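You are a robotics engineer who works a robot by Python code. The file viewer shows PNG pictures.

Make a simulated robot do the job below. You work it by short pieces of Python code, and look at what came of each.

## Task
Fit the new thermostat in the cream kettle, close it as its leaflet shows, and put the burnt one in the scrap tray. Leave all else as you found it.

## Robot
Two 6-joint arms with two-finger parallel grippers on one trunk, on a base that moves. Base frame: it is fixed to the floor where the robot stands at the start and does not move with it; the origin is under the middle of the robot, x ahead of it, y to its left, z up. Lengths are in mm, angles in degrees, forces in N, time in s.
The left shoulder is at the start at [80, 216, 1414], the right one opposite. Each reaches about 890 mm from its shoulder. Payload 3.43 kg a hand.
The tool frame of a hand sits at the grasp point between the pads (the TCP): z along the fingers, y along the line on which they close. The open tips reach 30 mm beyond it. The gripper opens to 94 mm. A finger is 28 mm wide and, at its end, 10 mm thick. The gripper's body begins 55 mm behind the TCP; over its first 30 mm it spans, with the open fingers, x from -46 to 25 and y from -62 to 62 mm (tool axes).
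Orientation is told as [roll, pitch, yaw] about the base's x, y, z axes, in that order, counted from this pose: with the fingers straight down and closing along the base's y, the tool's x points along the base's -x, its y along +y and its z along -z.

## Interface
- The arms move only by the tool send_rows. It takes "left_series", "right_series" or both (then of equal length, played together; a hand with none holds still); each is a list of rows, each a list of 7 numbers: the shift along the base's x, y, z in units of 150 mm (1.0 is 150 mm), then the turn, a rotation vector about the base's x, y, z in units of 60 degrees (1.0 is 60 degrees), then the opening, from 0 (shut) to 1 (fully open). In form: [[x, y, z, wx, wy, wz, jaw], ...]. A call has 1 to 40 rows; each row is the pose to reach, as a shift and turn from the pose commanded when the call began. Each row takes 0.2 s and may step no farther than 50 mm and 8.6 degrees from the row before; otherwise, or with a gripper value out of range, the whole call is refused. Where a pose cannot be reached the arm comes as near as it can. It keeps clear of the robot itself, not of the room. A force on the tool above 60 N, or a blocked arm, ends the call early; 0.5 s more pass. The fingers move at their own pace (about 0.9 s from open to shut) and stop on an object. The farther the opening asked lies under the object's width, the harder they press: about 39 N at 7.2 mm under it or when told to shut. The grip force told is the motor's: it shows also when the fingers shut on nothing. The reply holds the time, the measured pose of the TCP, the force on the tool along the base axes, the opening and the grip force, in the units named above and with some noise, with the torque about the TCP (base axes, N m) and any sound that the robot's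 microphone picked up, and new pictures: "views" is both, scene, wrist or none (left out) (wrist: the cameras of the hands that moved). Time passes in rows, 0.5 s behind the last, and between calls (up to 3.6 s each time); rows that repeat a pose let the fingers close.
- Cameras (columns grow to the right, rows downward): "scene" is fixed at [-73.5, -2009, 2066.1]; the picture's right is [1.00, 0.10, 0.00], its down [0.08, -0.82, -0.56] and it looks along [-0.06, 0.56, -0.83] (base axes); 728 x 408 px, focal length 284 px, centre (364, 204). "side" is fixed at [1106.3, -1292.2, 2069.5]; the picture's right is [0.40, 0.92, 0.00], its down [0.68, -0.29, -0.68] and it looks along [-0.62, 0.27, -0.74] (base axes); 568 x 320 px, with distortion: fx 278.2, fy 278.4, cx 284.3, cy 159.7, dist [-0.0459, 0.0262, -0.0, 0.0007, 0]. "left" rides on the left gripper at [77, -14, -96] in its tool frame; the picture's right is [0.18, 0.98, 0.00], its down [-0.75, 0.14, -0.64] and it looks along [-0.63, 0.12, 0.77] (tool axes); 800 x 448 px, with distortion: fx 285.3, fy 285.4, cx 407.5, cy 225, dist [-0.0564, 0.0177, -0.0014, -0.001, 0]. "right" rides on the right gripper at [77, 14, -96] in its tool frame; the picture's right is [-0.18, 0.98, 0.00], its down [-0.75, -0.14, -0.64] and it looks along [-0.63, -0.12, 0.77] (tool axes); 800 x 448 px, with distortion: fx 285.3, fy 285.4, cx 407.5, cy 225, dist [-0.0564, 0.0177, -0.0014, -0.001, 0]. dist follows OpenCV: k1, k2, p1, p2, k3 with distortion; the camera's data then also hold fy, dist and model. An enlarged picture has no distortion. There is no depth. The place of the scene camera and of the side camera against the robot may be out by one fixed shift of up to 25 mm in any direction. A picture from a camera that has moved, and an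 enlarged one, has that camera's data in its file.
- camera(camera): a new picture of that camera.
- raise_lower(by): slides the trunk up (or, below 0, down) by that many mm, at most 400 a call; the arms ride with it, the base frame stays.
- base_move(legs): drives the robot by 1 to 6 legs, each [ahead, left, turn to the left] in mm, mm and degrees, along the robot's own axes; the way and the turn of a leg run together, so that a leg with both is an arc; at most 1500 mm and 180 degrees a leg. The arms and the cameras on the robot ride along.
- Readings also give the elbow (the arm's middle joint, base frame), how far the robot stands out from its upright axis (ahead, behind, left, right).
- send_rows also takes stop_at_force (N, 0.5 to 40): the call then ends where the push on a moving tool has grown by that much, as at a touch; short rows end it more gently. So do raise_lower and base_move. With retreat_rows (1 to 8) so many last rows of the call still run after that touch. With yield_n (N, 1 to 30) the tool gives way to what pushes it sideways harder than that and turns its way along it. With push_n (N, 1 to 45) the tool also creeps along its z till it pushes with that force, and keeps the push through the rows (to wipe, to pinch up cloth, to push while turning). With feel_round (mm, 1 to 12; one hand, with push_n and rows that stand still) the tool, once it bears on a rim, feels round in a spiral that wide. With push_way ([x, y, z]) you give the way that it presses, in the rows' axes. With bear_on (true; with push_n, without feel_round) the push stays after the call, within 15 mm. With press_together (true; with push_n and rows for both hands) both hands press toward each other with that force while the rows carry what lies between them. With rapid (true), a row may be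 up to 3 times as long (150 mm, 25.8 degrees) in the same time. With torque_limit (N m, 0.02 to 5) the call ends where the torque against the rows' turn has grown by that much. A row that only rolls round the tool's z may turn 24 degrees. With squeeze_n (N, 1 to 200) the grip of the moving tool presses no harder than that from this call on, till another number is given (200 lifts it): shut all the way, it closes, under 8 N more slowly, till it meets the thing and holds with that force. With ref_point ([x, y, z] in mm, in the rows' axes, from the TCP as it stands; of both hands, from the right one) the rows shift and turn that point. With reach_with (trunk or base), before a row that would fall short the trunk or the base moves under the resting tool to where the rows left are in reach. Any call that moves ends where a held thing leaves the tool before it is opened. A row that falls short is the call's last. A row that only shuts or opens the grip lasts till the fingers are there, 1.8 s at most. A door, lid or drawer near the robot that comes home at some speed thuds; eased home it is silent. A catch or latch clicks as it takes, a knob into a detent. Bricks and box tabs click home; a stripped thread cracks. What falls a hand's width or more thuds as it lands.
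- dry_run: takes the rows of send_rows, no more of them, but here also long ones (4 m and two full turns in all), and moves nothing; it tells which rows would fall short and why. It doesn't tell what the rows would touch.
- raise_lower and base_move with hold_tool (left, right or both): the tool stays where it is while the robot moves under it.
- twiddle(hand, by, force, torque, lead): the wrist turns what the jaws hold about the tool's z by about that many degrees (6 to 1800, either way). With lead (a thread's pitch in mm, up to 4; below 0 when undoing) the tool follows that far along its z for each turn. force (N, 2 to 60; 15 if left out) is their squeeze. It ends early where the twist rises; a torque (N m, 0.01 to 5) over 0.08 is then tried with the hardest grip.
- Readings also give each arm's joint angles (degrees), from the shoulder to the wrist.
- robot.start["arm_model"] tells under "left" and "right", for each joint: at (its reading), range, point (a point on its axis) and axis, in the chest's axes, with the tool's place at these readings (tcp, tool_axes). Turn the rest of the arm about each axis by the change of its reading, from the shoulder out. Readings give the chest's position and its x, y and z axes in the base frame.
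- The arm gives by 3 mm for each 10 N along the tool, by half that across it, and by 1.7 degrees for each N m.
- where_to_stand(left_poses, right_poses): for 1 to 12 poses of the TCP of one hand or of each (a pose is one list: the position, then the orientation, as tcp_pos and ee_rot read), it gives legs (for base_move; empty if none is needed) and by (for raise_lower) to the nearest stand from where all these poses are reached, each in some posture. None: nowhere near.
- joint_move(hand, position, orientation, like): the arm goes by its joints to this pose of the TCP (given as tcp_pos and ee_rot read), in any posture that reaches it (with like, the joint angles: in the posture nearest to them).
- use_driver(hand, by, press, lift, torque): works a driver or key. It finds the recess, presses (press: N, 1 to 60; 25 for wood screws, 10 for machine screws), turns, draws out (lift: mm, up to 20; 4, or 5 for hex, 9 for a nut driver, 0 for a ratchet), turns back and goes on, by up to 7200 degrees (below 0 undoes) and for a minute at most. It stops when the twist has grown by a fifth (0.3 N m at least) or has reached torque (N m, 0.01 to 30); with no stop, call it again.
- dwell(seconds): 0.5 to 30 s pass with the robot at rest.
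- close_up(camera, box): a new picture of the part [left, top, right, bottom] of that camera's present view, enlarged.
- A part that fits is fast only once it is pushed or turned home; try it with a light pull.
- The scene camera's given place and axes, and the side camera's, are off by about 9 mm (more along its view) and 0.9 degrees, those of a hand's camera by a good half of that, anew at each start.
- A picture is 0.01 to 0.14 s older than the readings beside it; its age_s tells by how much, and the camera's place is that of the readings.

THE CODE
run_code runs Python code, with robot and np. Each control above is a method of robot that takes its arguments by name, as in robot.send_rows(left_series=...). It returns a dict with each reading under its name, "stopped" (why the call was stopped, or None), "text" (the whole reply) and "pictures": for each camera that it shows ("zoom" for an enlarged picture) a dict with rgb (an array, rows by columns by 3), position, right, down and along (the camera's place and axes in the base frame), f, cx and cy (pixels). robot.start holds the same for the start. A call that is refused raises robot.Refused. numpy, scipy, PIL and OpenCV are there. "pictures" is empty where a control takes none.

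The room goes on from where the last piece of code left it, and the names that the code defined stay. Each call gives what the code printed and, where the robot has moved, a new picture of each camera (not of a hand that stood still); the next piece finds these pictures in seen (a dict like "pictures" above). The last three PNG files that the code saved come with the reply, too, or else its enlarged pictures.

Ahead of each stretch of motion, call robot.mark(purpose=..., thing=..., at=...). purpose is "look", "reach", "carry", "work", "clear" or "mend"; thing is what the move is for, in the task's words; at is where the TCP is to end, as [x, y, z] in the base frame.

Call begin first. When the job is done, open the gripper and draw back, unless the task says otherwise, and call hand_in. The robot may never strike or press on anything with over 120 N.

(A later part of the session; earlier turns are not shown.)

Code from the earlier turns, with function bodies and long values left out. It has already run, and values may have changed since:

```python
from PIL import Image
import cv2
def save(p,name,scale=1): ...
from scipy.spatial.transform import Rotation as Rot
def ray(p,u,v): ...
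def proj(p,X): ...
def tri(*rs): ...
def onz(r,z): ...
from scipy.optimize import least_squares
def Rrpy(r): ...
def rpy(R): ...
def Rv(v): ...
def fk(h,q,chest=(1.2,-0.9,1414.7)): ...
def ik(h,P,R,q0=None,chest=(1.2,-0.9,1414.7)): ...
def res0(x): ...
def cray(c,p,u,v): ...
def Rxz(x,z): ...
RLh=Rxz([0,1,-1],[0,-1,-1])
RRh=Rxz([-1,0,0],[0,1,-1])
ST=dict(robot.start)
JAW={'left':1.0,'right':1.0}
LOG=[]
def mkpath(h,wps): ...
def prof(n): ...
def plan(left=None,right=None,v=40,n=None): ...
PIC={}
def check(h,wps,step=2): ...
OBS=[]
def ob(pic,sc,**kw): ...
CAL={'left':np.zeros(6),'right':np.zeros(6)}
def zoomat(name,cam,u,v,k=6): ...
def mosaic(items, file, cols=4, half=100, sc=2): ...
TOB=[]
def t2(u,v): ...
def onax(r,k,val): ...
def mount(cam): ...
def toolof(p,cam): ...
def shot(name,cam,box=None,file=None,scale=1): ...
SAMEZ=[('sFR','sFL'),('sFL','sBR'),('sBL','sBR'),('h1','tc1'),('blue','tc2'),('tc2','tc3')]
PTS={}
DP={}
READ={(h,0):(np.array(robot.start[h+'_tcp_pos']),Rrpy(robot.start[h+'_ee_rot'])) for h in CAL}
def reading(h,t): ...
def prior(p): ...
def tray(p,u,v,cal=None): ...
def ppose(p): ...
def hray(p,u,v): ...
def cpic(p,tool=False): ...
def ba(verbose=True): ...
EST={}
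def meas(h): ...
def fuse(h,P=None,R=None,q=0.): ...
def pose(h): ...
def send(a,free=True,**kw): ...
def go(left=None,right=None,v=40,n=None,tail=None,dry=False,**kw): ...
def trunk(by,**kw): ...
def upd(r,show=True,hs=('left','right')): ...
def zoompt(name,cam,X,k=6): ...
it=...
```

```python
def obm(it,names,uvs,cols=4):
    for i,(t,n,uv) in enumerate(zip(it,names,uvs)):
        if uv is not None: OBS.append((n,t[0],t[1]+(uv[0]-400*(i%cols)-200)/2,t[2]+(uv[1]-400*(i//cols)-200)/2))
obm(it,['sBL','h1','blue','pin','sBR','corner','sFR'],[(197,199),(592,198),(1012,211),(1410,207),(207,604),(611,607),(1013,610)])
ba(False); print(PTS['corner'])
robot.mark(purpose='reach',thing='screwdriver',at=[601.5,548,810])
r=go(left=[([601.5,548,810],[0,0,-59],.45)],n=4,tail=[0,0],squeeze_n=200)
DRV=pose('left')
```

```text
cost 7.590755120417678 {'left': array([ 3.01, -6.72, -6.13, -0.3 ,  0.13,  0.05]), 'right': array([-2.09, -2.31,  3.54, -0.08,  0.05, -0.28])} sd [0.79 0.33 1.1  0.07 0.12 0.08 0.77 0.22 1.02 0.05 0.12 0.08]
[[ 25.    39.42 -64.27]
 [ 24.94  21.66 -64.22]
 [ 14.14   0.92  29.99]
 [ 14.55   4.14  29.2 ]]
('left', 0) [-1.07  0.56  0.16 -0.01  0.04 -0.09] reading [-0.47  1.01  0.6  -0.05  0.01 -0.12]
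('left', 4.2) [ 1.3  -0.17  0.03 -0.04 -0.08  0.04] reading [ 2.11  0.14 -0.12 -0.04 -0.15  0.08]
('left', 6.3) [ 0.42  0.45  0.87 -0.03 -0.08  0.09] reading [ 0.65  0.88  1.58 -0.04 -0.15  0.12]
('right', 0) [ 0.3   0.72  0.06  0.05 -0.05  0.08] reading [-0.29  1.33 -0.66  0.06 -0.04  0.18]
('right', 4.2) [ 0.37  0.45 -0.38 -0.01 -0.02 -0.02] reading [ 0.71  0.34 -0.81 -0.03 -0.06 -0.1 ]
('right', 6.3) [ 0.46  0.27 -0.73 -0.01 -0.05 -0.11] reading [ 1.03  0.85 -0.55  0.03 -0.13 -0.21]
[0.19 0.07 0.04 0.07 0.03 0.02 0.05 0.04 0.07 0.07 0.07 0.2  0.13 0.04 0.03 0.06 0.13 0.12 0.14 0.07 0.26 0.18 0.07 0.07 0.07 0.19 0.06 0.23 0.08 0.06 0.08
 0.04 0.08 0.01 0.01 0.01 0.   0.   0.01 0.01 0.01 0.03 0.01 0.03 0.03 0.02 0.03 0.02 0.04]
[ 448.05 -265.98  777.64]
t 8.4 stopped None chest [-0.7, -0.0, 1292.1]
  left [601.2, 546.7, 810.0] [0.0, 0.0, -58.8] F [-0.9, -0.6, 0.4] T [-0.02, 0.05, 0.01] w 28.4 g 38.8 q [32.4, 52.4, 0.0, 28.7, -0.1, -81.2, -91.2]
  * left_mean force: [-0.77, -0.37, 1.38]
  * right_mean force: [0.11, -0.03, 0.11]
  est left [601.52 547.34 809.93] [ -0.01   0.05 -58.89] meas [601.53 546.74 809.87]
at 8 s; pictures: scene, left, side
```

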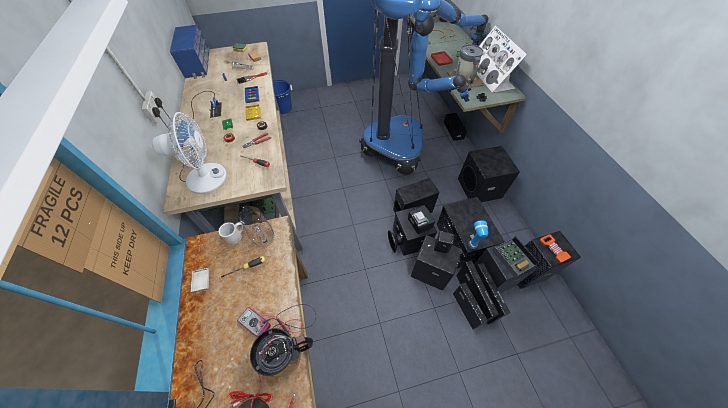

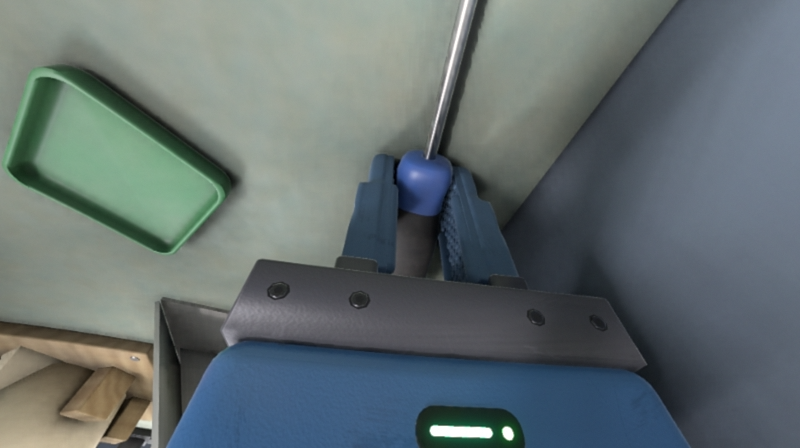

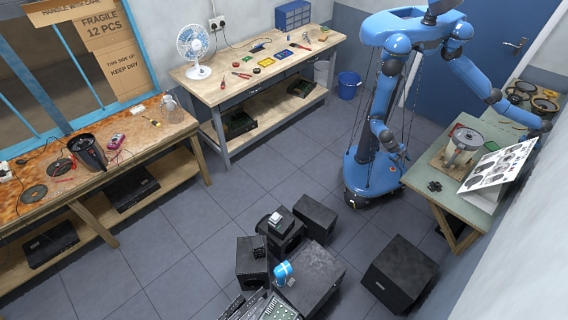

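```python
shot('L3d','left',[300,0,580,240])
robot.mark(purpose='carry',thing='screwdriver',at=[470,-40,1160])
r=trunk(210)
shot('L4d','left',[300,0,580,240])
for pit in (-20,-30):
  Q=Rv([0,pit,0])
  for P in ([470,-40,1160],[500,-40,1160],[470,-80,1140]):
    P=np.array(P,float); ch=ST['chest position']; RL=Q@RLh; RR=Q@RRh; A=P+RL@[-60,0,17]
    print(pit,P,ik('left',P,RL,chest=ch),ik('right',A,RR,chest=ch),ik('right',A-80*RR[:,2],RR,chest=ch))
```

```text
t 10.0 stopped the held thing left the tool; the commanded pose is now the measured one chest [0.2, 0.2, 1353.4]
  left [601.9, 548.8, 880.7] [0.0, 0.0, -58.8] F [0.1, 0.1, 0.4] T [0.04, 0.02, -0.01] w 0.0 g 30.4 q [32.5, 51.6, 0.0, 31.8, -0.1, -83.3, -91.3]
  right [420.7, -271.3, 968.3] [30.1, -30.0, -0.3] F [0.4, -0.2, 0.3] T [-0.04, -0.03, -0.02] w 60.0 g 0.0 q [32.2, -5.0, 0.0, 126.1, 43.3, -107.4, -21.4]
-20 [ 470.  -40. 1160.] (array([ -18. ,   22.9,    0. ,  128.8,   40.1, -111.9,  -51.3]), 0.0) (array([   4.4,   19.4,    0. ,  134.9,   58.7, -115. ,   33.8]), 36.1) (array([  15.8,   23.3,    0. ,  137.8,   72.9, -115. ,   39.4]), 70.6)
-20 [ 500.  -40. 1160.] (array([ -16.7,   25.8,    0. ,  123.1,   40.4, -110.2,  -53.8]), 0.0) (array([   4. ,   23.4,    0. ,  129. ,   57.4, -115. ,   32.1]), 29.5) (array([  14.3,   26.6,    0. ,  132.1,   70. , -115. ,   36.8]), 64.2)
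-20 [ 470.  -80. 1140.] (array([ -23.9,   21.6,    0. ,  125.3,   34.8, -106.2,  -51.9]), 0.0) (array([  10.8,   16.6,    0. ,  133.5,   61.2, -115. ,   27.8]), 38.7) (array([  21.7,   20.6,    0. ,  135.9,   74.2, -115. ,   32.8]), 74.7)
-30 [ 470.  -40. 1160.] (array([ -19.2,   19.1,    0. ,  132.7,   34.9, -105.7,  -59.3]), 0.0) (array([   4.7,   18.1,    0. ,  139.7,   55.8, -115. ,   27.7]), 12.4) (array([  17.4,   20.2,    0. ,  143.8,   70.7, -115. ,   32.2]), 47.3)
-30 [ 500.  -40. 1160.] (array([ -17.7,   22.1,    0. ,  127.1,   35.7, -104.1,  -61.5]), 0.0) (array([   4.2,   22. ,    0. ,  134.1,   54.6, -115. ,   26.2]), 5.7) (array([  15.6,   23.6,    0. ,  138.3,   67.9, -115. ,   30.2]), 40.9)
-30 [ 470.  -80. 1140.] (array([-25.4,  17.9,   0. , 128.9,  29.6, -99.8, -59.3]), 0.0) (array([  11.9,   15.3,    0. ,  138. ,   59.6, -115. ,   21.6]), 12.9) (array([  24. ,   17.5,    0. ,  141.4,   73.2, -115. ,   25.6]), 49.5)
at 10 s; pictures: scene, right, left, side, 081_zoom.png, 085_zoom.png
```

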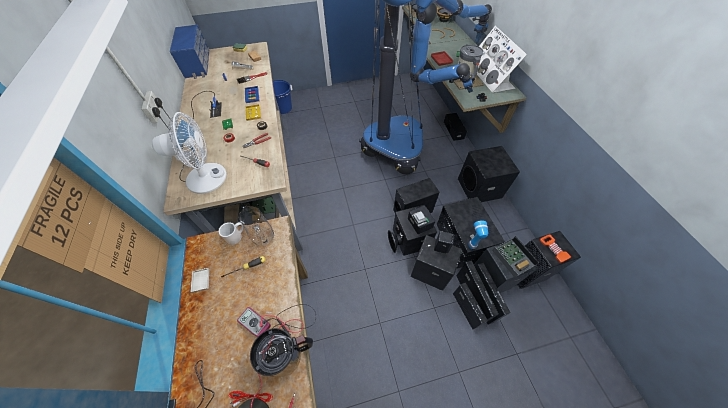

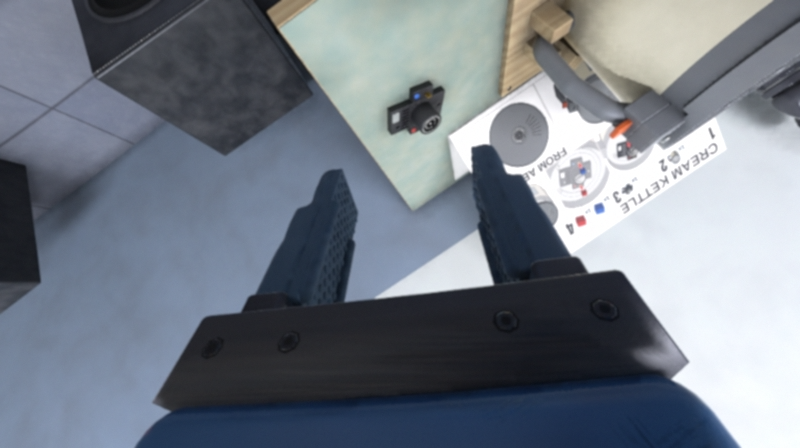

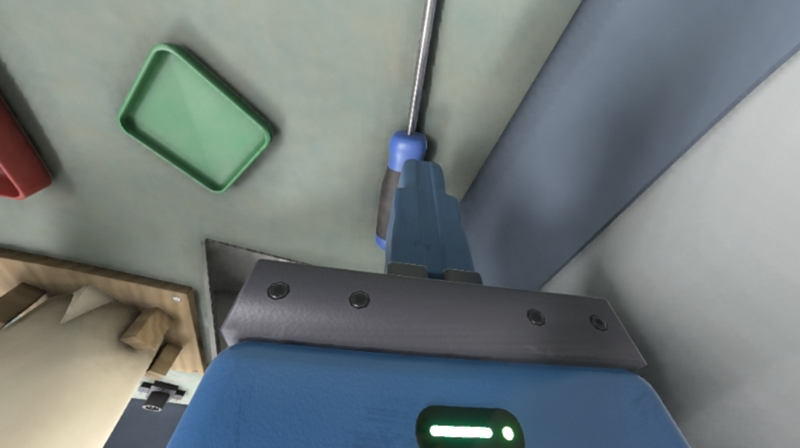

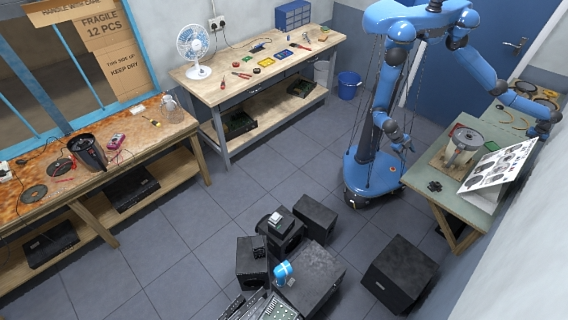

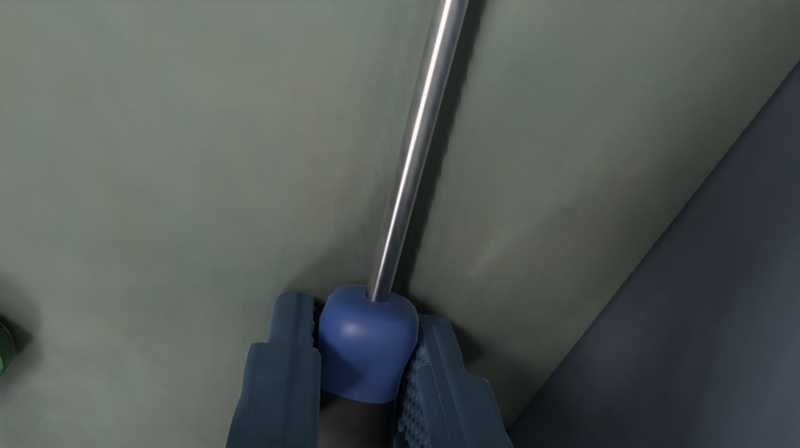

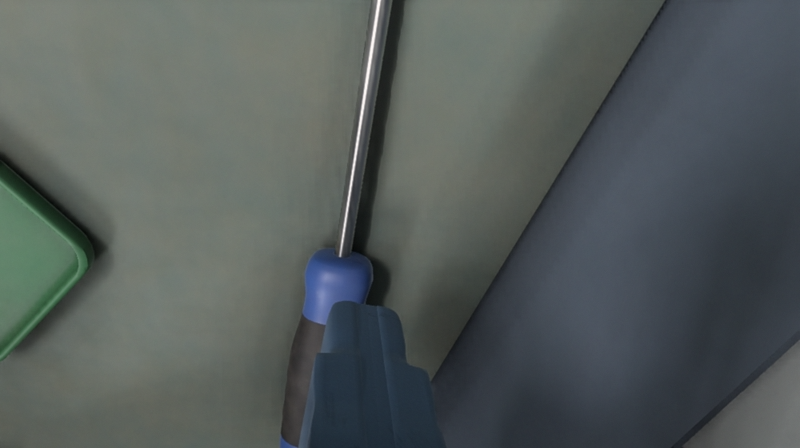

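```python
shot('L4','left')
print(LOG[-1]['text'][:600])
def bluemask(p):
    im=p['rgb'].astype(float); return (im[...,2]>1.35*im[...,1])&(im[...,2]>1.5*im[...,0])&(im[...,1]<1.42*im[...,0])
def ortho(pic,c,z,ang=0,half=(60,60),k=6,gamma=.7):
    p=cpic(pic); ex=np.array([np.sin(np.radians(ang)),-np.cos(np.radians(ang)),0]); ey=-np.array([np.cos(np.radians(ang)),np.sin(np.radians(ang)),0])
    u,v=np.meshgrid(np.arange(-half[0]*k,half[0]*k)/k,np.arange(-half[1]*k,half[1]*k)/k)
    X=np.array([c[0],c[1],z])+u[...,None]*ex+v[...,None]*ey
    uv=proj(p,X.reshape(-1,3)).reshape(*u.shape,2).astype(np.float32)
    t=cv2.remap(p['rgb'],uv[...,0],uv[...,1],cv2.INTER_CUBIC)
    return (255*(t/255.)**gamma).astype(np.uint8)
Image.fromarray(np.hstack([ortho(n,(601.5,548),790,121,(30,95),6) for n in ('L1d','L2d','L3d','L4d')])).save('a.png')
Image.fromarray(np.hstack([ortho(n,(490,452),790,20,(60,60),4) for n in ('z5','L1g','L2','L4')])).save('b.png')
mosaic([('L3d',365,350)],'c.png',cols=1,half=100,sc=5)
```

```text
time: 10.0
left_tcp_pos: [601.9, 548.8, 880.7]
left_ee_rot: [0.0, 0.0, -58.8]
left_contact_force: [0.1, 0.1, 0.4]
left_torque: [0.04, 0.02, -0.01]
left_width: 0.0
left_grip_force: 30.4
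left_joint angles: [32.5, 51.6, 0.0, 31.8, -0.1, -83.3, -91.3]
left_elbow: [335.9, 380.7, 1158.0]
right_tcp_pos: [420.7, -271.3, 968.3]
right_ee_rot: [30.1, -30.0, -0.3]
right_contact_force: [0.4, -0.2, 0.3]
right_torque: [-0.04, -0.03, -0.02]
right_width: 60.0
right_grip_force: 0.0
right_joint angles: [32.2, -5.0, 0.0, 126.1, 43.3, -107.4, -21.4]
right_elbow: [82.8, -216.1, 987.4]
trunk travel left (down, up):
at 10 s; pictures: a.png, b.png, c.png
```

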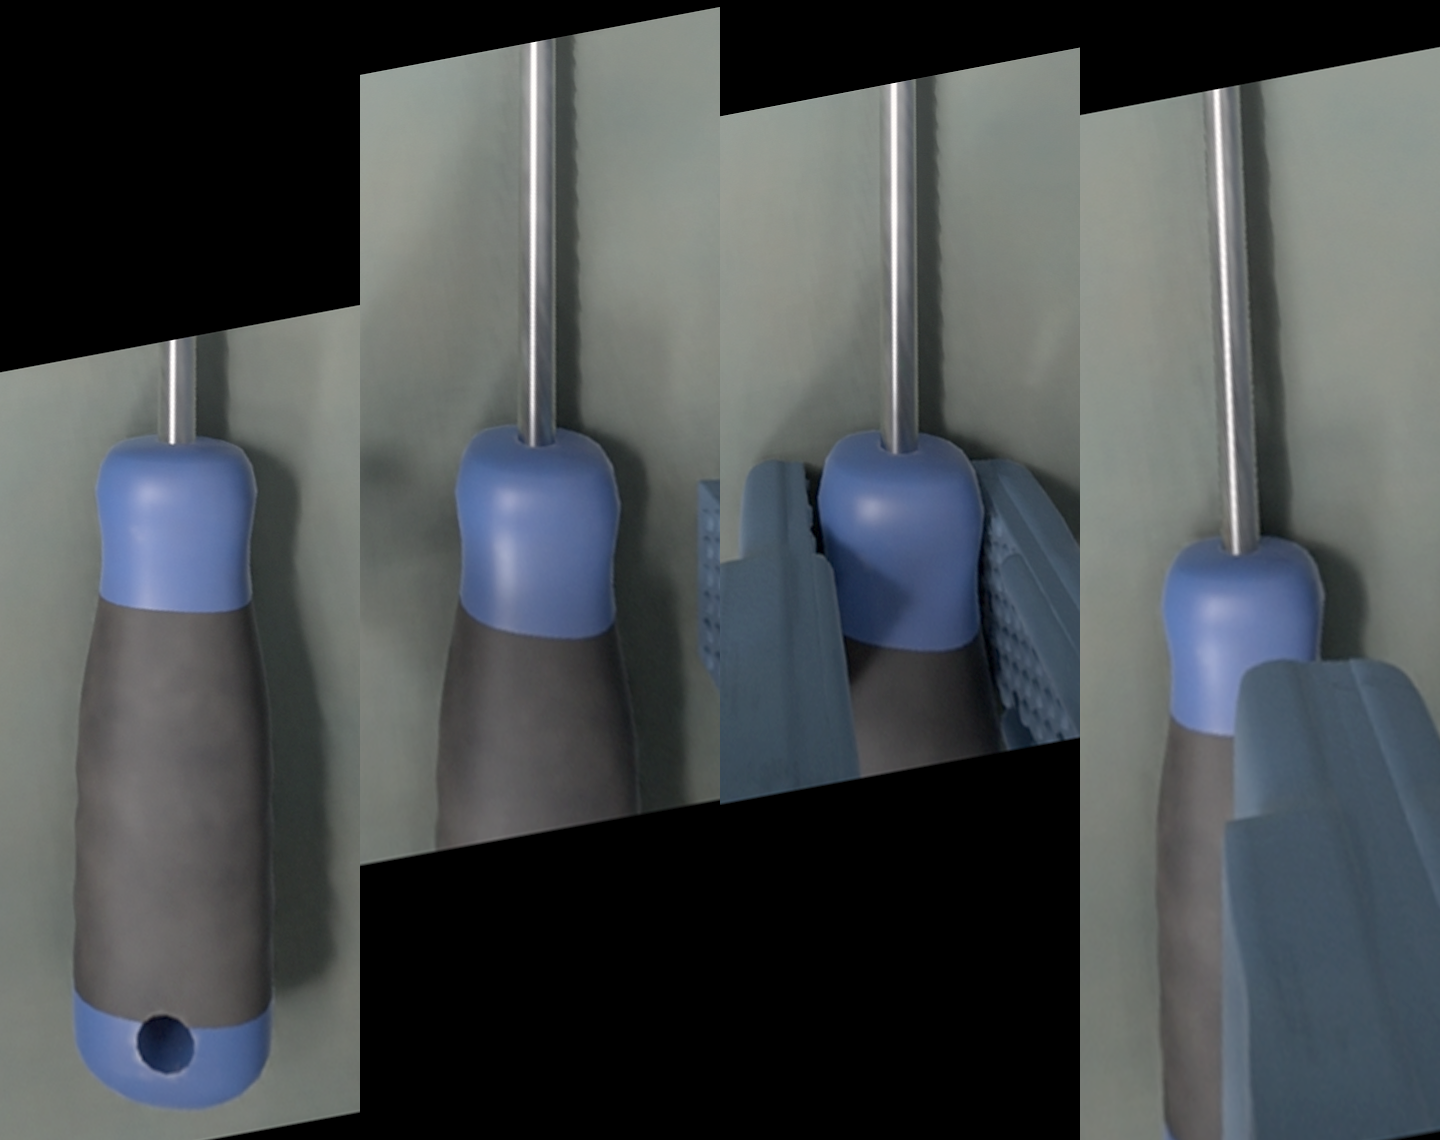

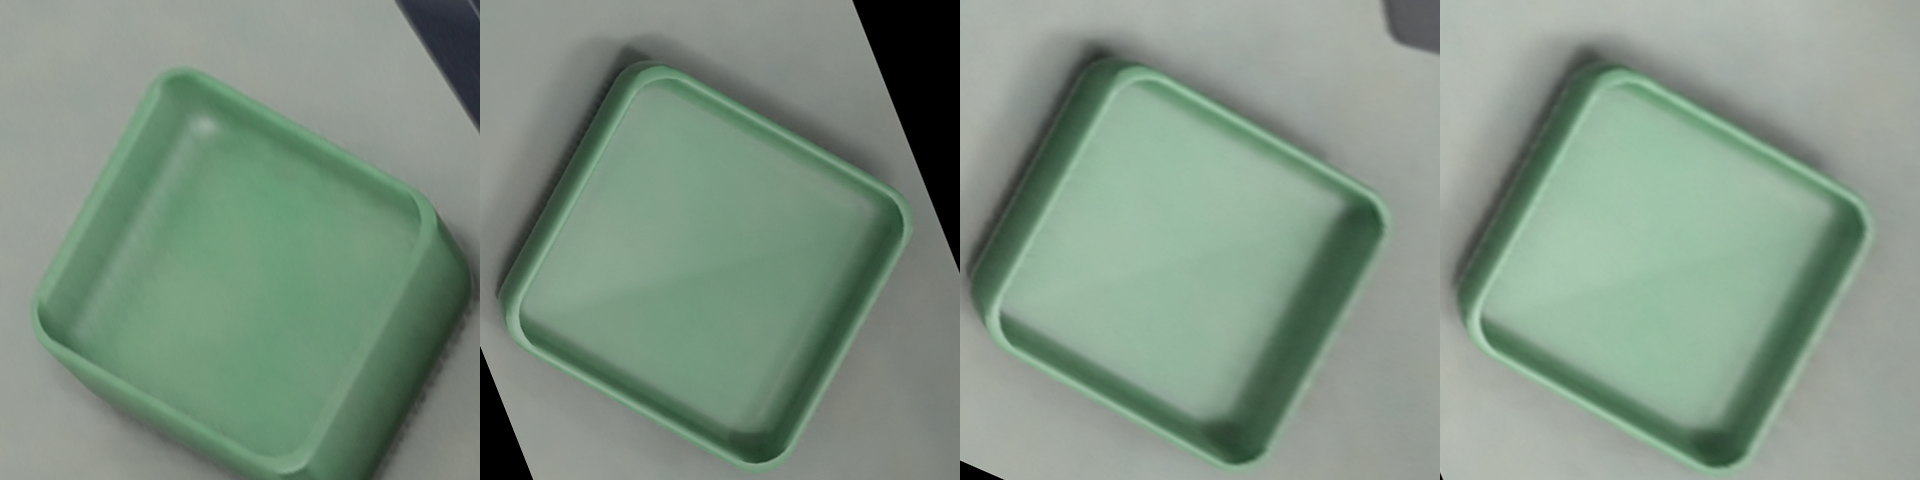

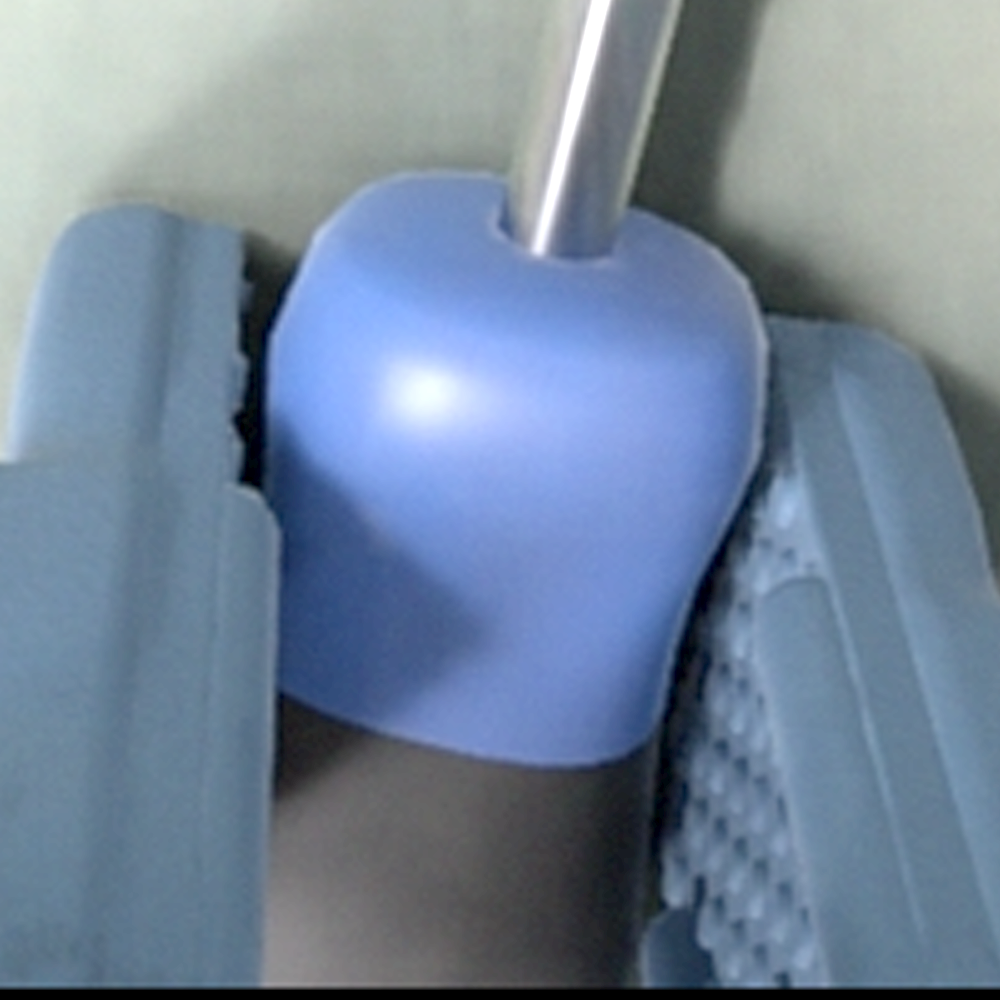

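```python
robot.mark(purpose='mend',thing='screwdriver',at=[626,505.5,809.5])
r=go(left=[([626,505.5,872],[0,0,-57],.55)],n=5)
r=trunk(809.5-pose('left')[0][2])
r=go(left=[([626,505.5,809.5],[0,0,-57],.4)],n=1,tail=[0,0,0])
shot('L5d','left',[300,0,580,240],'a.png')
```

```text
t 11.7 stopped None chest [0.0, 0.9, 1355.8]
  left [625.2, 503.7, 869.9] [0.0, 0.1, -56.9] F [-1.1, -0.5, 0.0] T [0.01, -0.02, 0.02] w 51.1 g 0.1 q [27.9, 52.1, 0.0, 28.8, -0.2, -81.0, -84.7]
  est left [625.73 504.4  870.56] [ -0.     0.1  -56.95] meas [625.5  503.5  869.38]
t 13.0 stopped None chest [-0.7, 0.7, 1294.0]
  left [625.4, 504.6, 810.9] [0.0, 0.1, -56.9] F [-0.2, -0.2, 0.3] T [0.01, 0.02, -0.04] w 51.1 g 0.1 q [27.9, 51.8, 0.0, 29.7, -0.2, -81.5, -84.8]
  right [420.1, -270.8, 907.5] [30.1, -30.0, -0.3] F [0.2, -0.4, 0.5] T [0.01, -0.02, 0.02] w 60.0 g 0.0 q [32.2, -5.0, 0.0, 126.0, 43.3, -107.4, -21.5]
t 14.1 stopped None chest [0.0, -1.0, 1293.6]
  left [626.4, 504.9, 810.2] [0.0, -0.1, -56.9] F [1.1, -1.4, 3.5] T [0.05, 0.05, 0.06] w 32.5 g 39.4 q [28.1, 53.1, 0.0, 26.9, 0.1, -80.1, -85.0]
  * left_mean force: [-0.17, -1.61, 3.22]
  * right_mean force: [0.25, 0.17, -0.3]
  est left [626.12 505.31 809.55] [ -0.04  -0.03 -56.95] meas [626.23 505.14 809.6 ]
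at 14 s; pictures: scene, right, left, side, a.png
```

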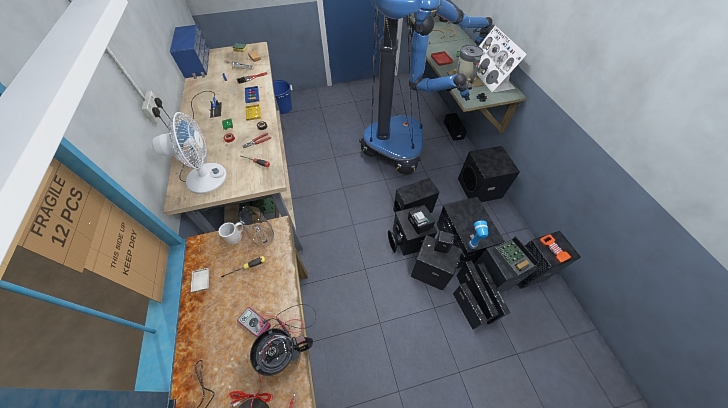

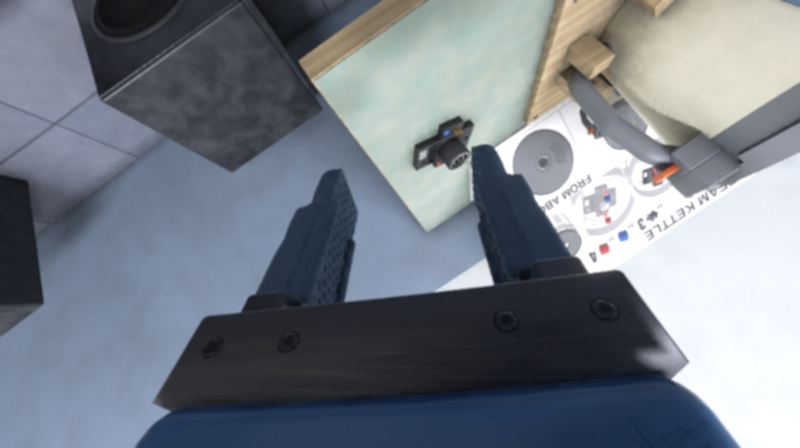

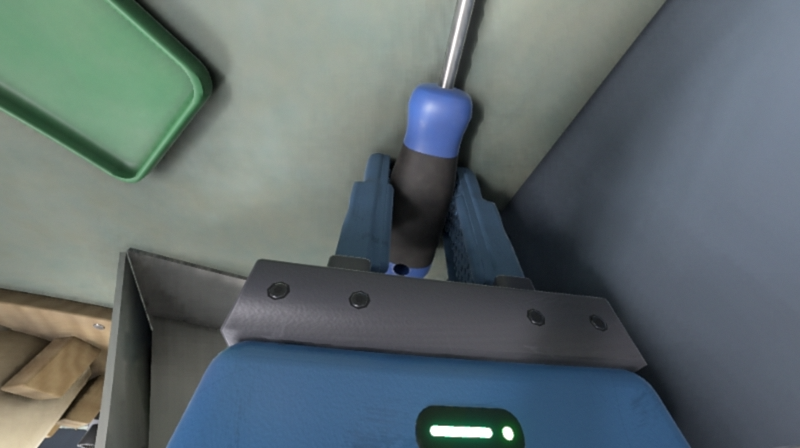

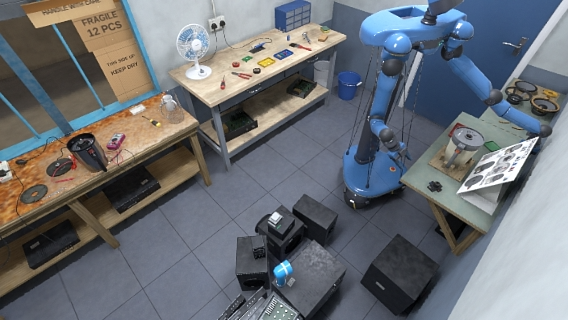

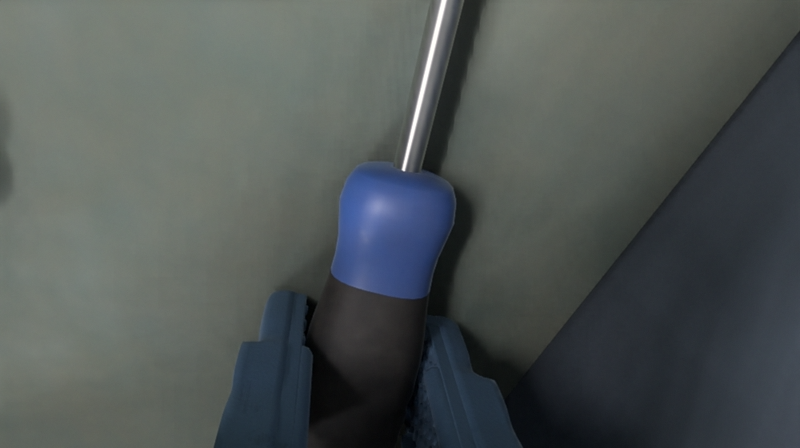

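```python
DRV2=pose('left')
robot.mark(purpose='carry',thing='screwdriver',at=[480,0,1120])
r=go(left=[([623,505,835],[0,0,-57])],n=4)
shot('L6d','left',[300,0,580,240],'a.png')
if r['left_width']>32 and not r['stopped']:
    r=trunk(1503-r['chest position'][2]); shot('L7d','left',[300,0,580,240],'b.png')
ch=(0,0,1503)
for roll in (35,45):
 for pit in (-30,-40):
  Q=Rv([0,pit,0])@Rv([roll-45,0,0])
  for P in ([480,0,1150],[480,-50,1130]):
    P=np.array(P,float); RL=Q@RLh; RR=Q@RRh; A=P+RL@[-47,0,17]
    print(roll,pit,P,ik('left',P,RL,chest=ch),ik('right',A,RR,chest=ch),ik('right',A-70*RR[:,2],RR,chest=ch))
```

```text
t 15.4 stopped None chest [0.9, -0.6, 1293.3]
  left [621.9, 506.0, 833.8] [0.0, -0.3, -56.9] F [-0.1, 0.0, -0.4] T [-0.01, -0.01, 0.01] w 32.5 g 38.9 q [28.3, 49.6, 0.0, 38.4, 0.3, -88.1, -85.2]
  est left [622.65 505.22 834.56] [ -0.02  -0.11 -56.98] meas [622.09 505.59 833.83]
t 18.6 stopped None chest [-0.3, 0.1, 1503.4]
  left [623.1, 506.6, 1042.9] [0.0, -0.3, -56.9] F [0.8, -0.5, -1.3] T [-0.07, -0.01, -0.01] w 32.5 g 38.8 q [28.3, 49.4, 0.0, 38.7, 0.3, -88.2, -85.2]
  right [419.9, -270.4, 1115.8] [30.1, -30.0, -0.3] F [0.4, -0.2, -0.8] T [0.01, -0.02, -0.01] w 60.0 g 0.1 q [32.1, -5.0, 0.0, 126.0, 43.2, -107.4, -21.4]
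35 -30 [ 480.    0. 1150.] (array([ -7.9,   1.2,   0. , 115.6,  51.1, -82.5, -88.4]), 0.0) (array([-10.7,   0.8,   0. , 129.9,  29.3, -94.4,  13.1]), 0.0) (array([  -3.5,    1.9,    0. ,  140.1,   34.8, -106.6,   14.9]), 0.0)
35 -30 [ 480.  -50. 1130.] (array([-16. ,   1.8,   0. , 111.1,  47.4, -74.5, -86.5]), 0.0) (array([ -1.3,  -1.8,   0. , 128.6,  34.5, -94.9,   4.8]), 0.0) (array([   6.9,   -0.5,    0. ,  138.1,   40.4, -107.2,    6.5]), 0.0)
35 -40 [ 480.    0. 1150.] (array([ -8.4,  -2. ,   0. , 116.9,  51.5, -75.3, -97.9]), 0.0) (array([-11.8,  -5.2,   0. , 132.3,  27.3, -82.7,   6.4]), 0.0) (array([ -4.1,  -7. ,   0. , 143.6,  32.4, -93.9,   6.2]), 0.0)
35 -40 [ 480.  -50. 1130.] (array([-16.7,  -1.2,   0. , 112.3,  47.5, -67. , -95.6]), 0.0) (array([ -1.5,  -7.9,   0. , 130.8,  34.3, -83.5,  -3. ]), 0.0) (array([  8. ,  -9.2,   0. , 141.2,  40.1, -95.2,  -3.5]), 0.0)
45 -30 [ 480.    0. 1150.] (array([-12.2,   1.2,   0. , 120.1,  38.3, -84.1, -81.3]), 0.0) (array([ -4.6,   0.1,   0. , 125.2,  42.6, -91.1,   6.4]), 0.0) (array([   4.7,    0.5,    0. ,  133.8,   48.8, -102.6,    7.9]), 0.0)
45 -30 [ 480.  -50. 1130.] (array([-20.2,   2.1,   0. , 115.3,  33.8, -76.7, -77.9]), 0.0) (array([  4.5,  -1.5,   0. , 122.9,  47.2, -93.7,  -1.6]), 0.0) (array([  14.2,   -0.4,    0. ,  130.4,   53.2, -105.4,   -0.1]), 0.0)
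45 -40 [ 480.    0. 1150.] (array([-13. ,  -2.8,   0. , 121.8,  37.5, -74.7, -89.2]), 0.0) (array([ -4.9,  -4.9,   0. , 127.1,  42.3, -81.7,  -2.4]), 0.0) (array([  5.3,  -6.5,   0. , 136.6,  48.3, -93. ,  -2.7]), 0.0)
45 -40 [ 480.  -50. 1130.] (array([-21.5,  -1.7,   0. , 116.7,  32.3, -67.2, -85. ]), 0.0) (array([  4.8,  -6.2,   0. , 124.6,  48.2, -84.9, -11.2]), 0.0) (array([ 15.8,  -7. ,   0. , 132.8,  54.1, -96.9, -11.2]), 0.0)
at 19 s; pictures: scene, right, left, side, a.png, b.png
```

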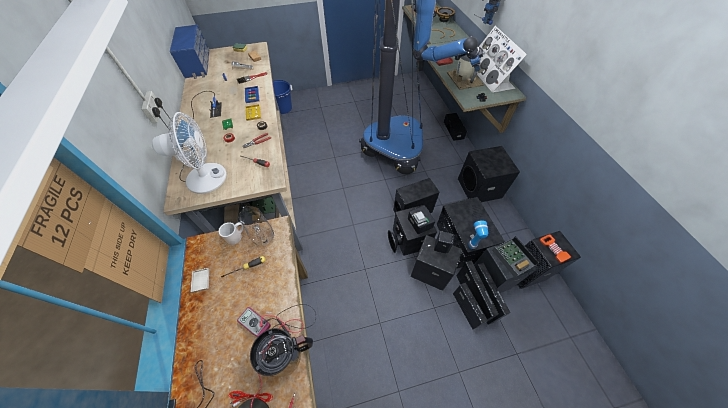

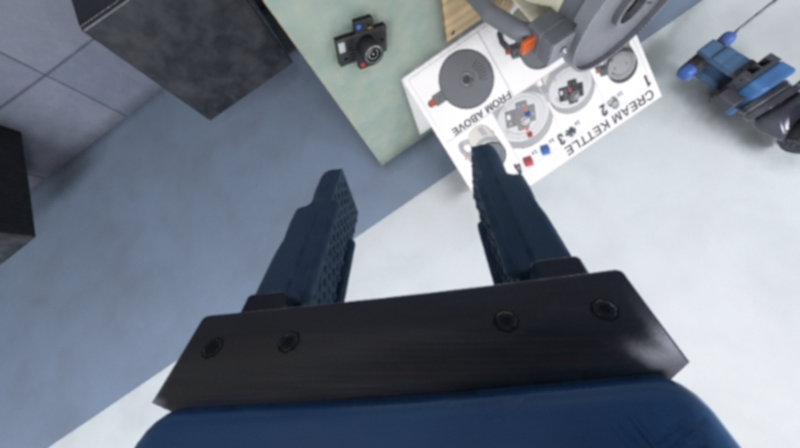

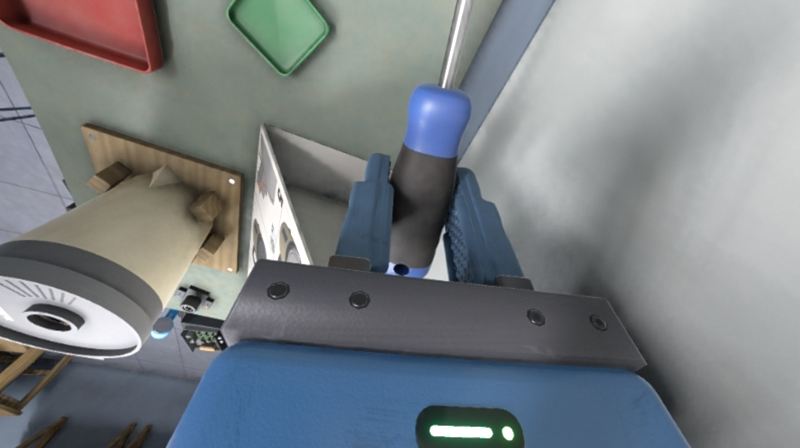

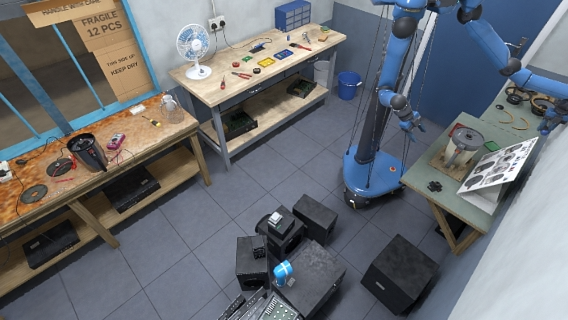

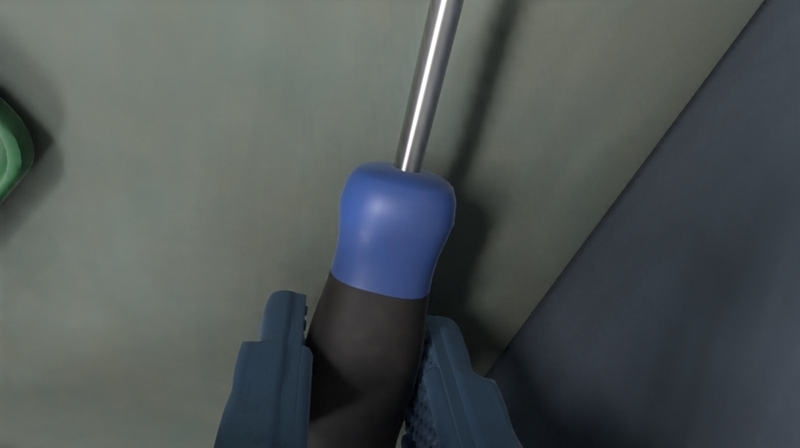

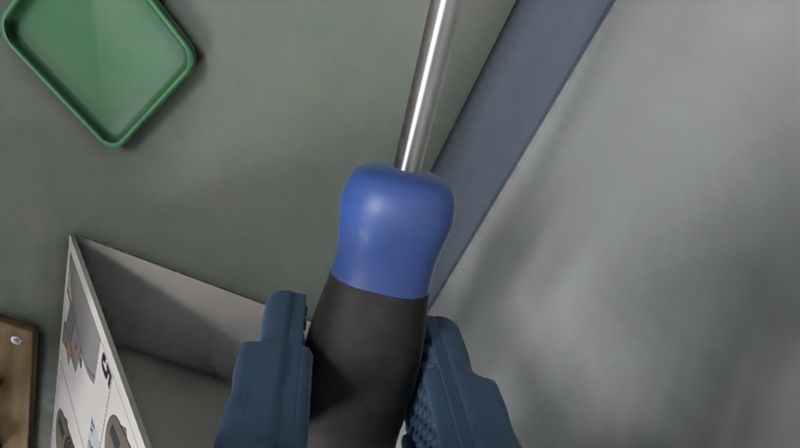

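```python
shot('L7','left'); shot('R7','right')
shot('R7d','right',[655,0,800,90],'a.png',1.5)
shot('R7k','right',[490,0,624,75],'b.png',1.5)
zoomat('sc5','scene',479,57); save(PIC['sc5'],'c.png',2)
it=[zoompt('L7'+n,'left',PTS[n]) for n in('sBL','sFL','sBR','h1')]+[zoompt('R7'+n,'right',PTS[n]) for n in('blue','pin','sBR','h1')]
it7=it
```

```text
at 19 s; pictures: a.png, b.png, c.png
```

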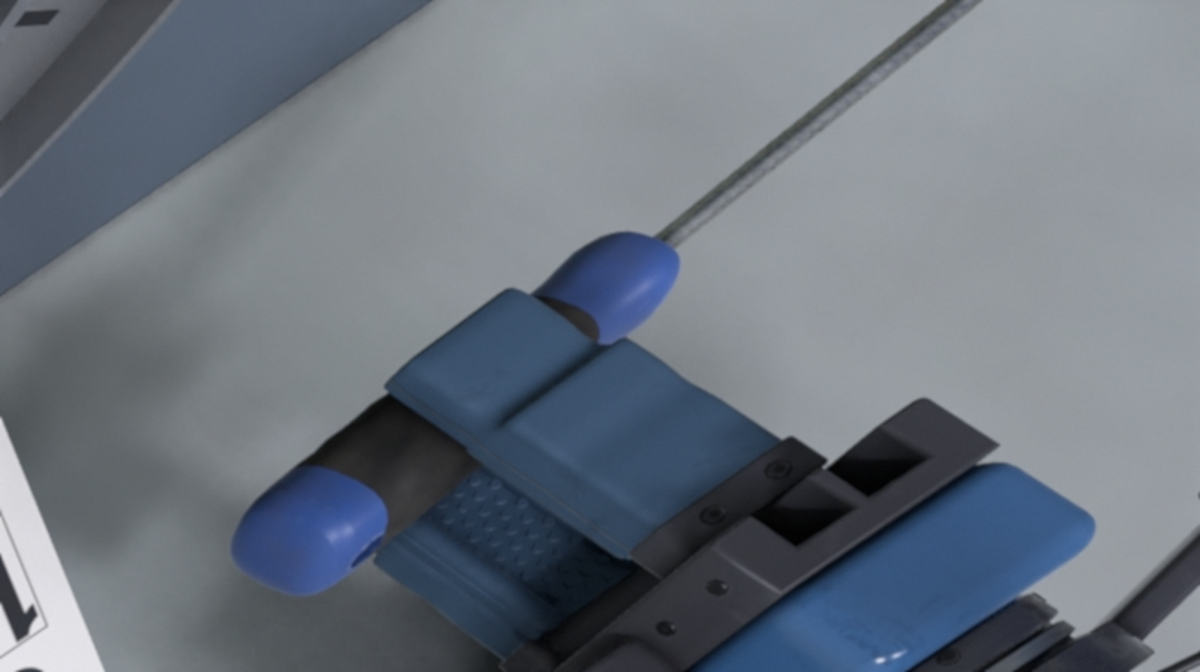

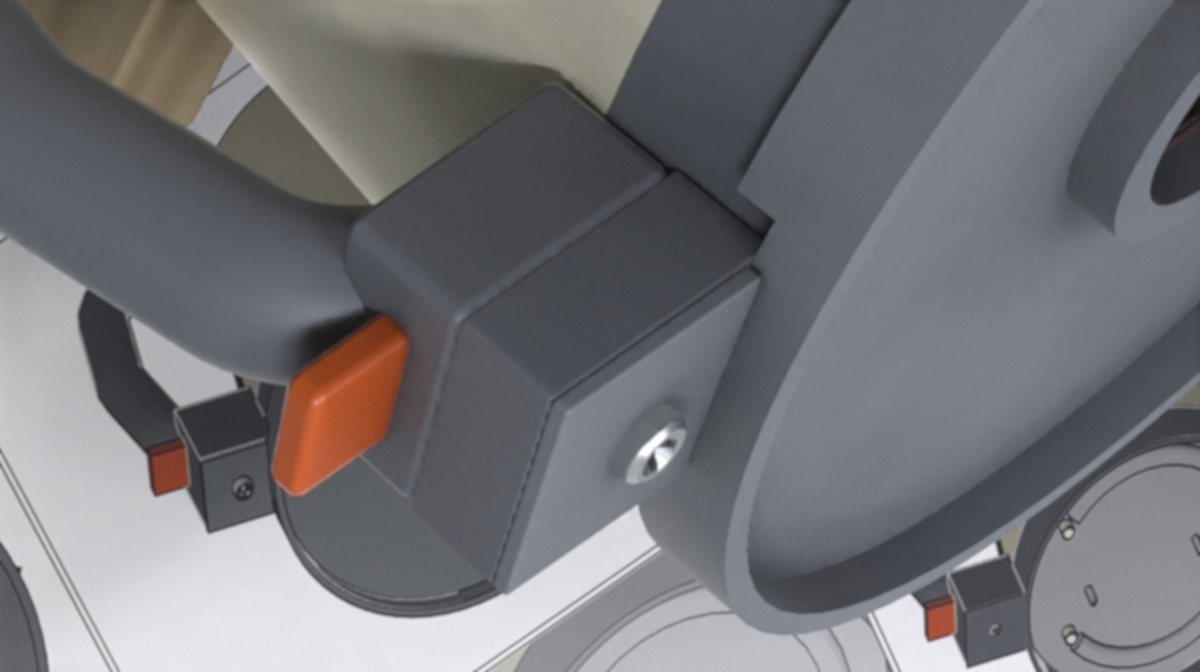

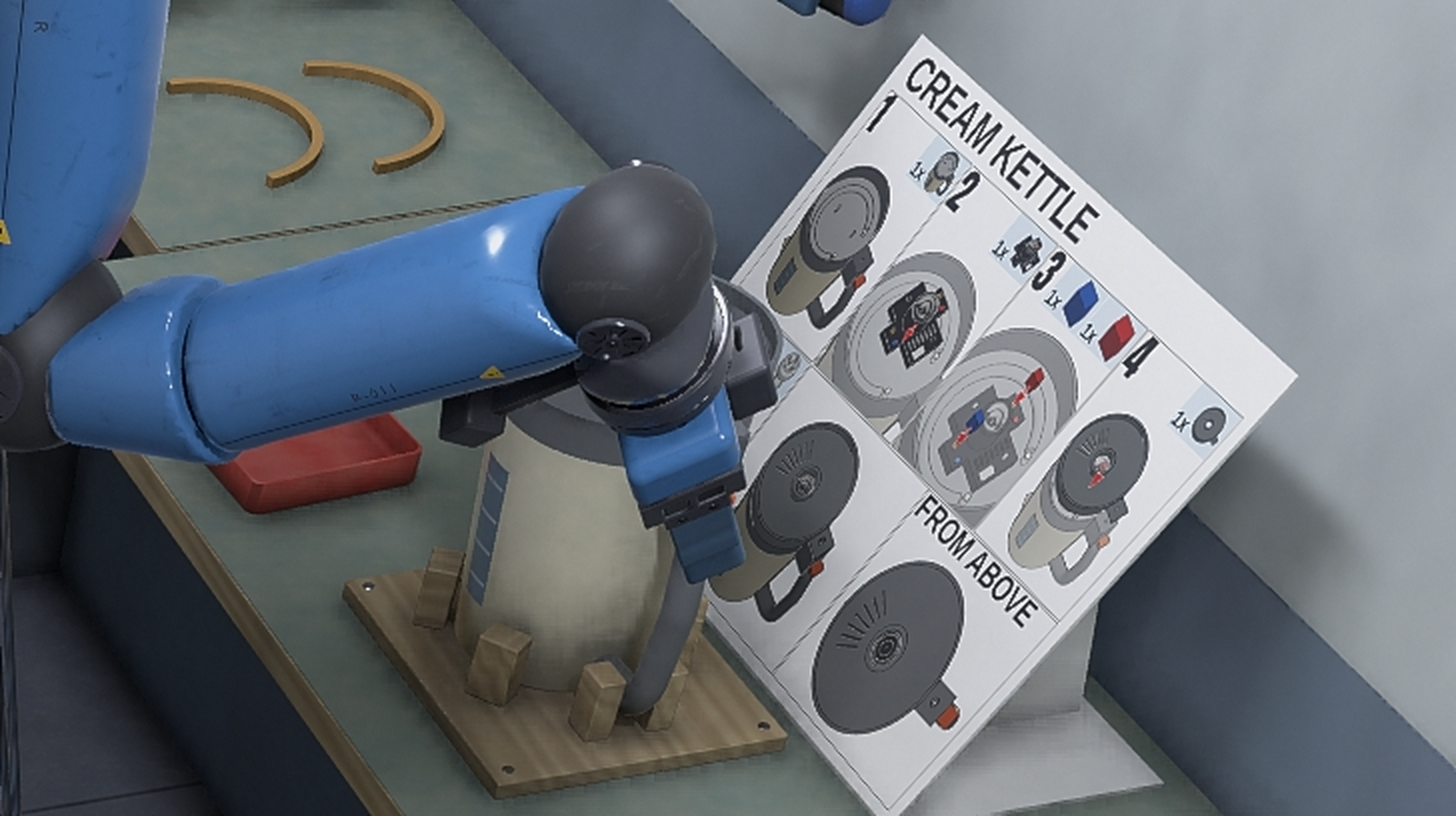

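```python
mosaic(it7,'a.png')
Q=Rv([0,-30,0])@Rv([-5,0,0]); RL=Q@RLh; RR=Q@RRh; PH=np.array([470,-20,1150.])
A=PH+RL@[-47,0,15]
Lw=[([560,440,1100],[-5,-5,-65]),([490,220,1160],Rv([0,-20,0])@Rv([-25,0,0])@Rrpy([0,0,-80])),(PH,RL)]
Rw=[(A-70*RR[:,2],RR,.55)]
check('left',Lw); check('right',Rw); print(PH+RL@[155,0,30])
```

```text
0 [ 615.  499. 1050.] [ 28.1  47.1   0.   44.4   0.6 -92.4 -86. ] 0.0 dk 398.0
2 [ 575.  462. 1086.] [  27.6   38.     0.    67.7    3.5 -109.7  -89.3] 0.0 dk 350.0
3 [ 556.  432. 1104.] [  26.6   34.2    0.    76.4    6.  -115.   -90.2] 9.1 dk 316.0
4 [ 540.  399. 1118.] [  25.2   29.3    0.    84.6    9.9 -115.   -90.1] 30.8 dk 280.0
5 [ 526.  365. 1132.] [  23.7   23.4    0.    95.1   14.9 -115.   -88.8] 40.4 dk 244.0
6 [ 514.  329. 1143.] [  22.1   18.1    0.   104.9   20.1 -115.   -86.9] 38.7 dk 206.0
7 [ 504.  292. 1152.] [  20.    14.     0.   112.8   25.1 -115.   -84.7] 28.7 dk 168.0
8 [ 496.  254. 1158.] [  17.5   11.1    0.   118.6   29.5 -115.   -82.6] 13.7 dk 129.0
10 [ 484.  176. 1160.] [  10.3    6.1    0.   124.3   35.1 -109.6  -80.1] 0.0 dk 50.0
12 [ 476.   98. 1159.] [  1.2   1.7   0.  125.4  38.5 -98.9 -79.8] 0.0 dk 29.0
14 [ 471.   19. 1154.] [ -8.7  -0.    0.  122.2  41.1 -86.9 -81. ] 0.0 dk 108.0
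16 [ 470.  -20. 1150.] [-13.6   0.3   0.  118.9  42.6 -80.9 -82.4] 0.0 dk 147.0
0 [ 421. -260. 1124.] [  30.5   -5.1    0.   127.1   43.6 -107.4  -19.5] 0.0 dk 390.0
2 [ 424. -205. 1158.] [  21.9   -4.9    0.   132.7   45.  -107.5   -9. ] 0.0 dk 336.0
4 [ 428. -139. 1199.] [  10.6   -2.4    0.   137.5   45.1 -106.8    3.7] 0.0 dk 270.0
6 [ 430. -107. 1219.] [   4.8   -0.2    0.   138.9   44.6 -106.4    9.9] 0.0 dk 238.0
[ 539.01   56.65 1030.47]
at 19 s; pictures: a.png
```

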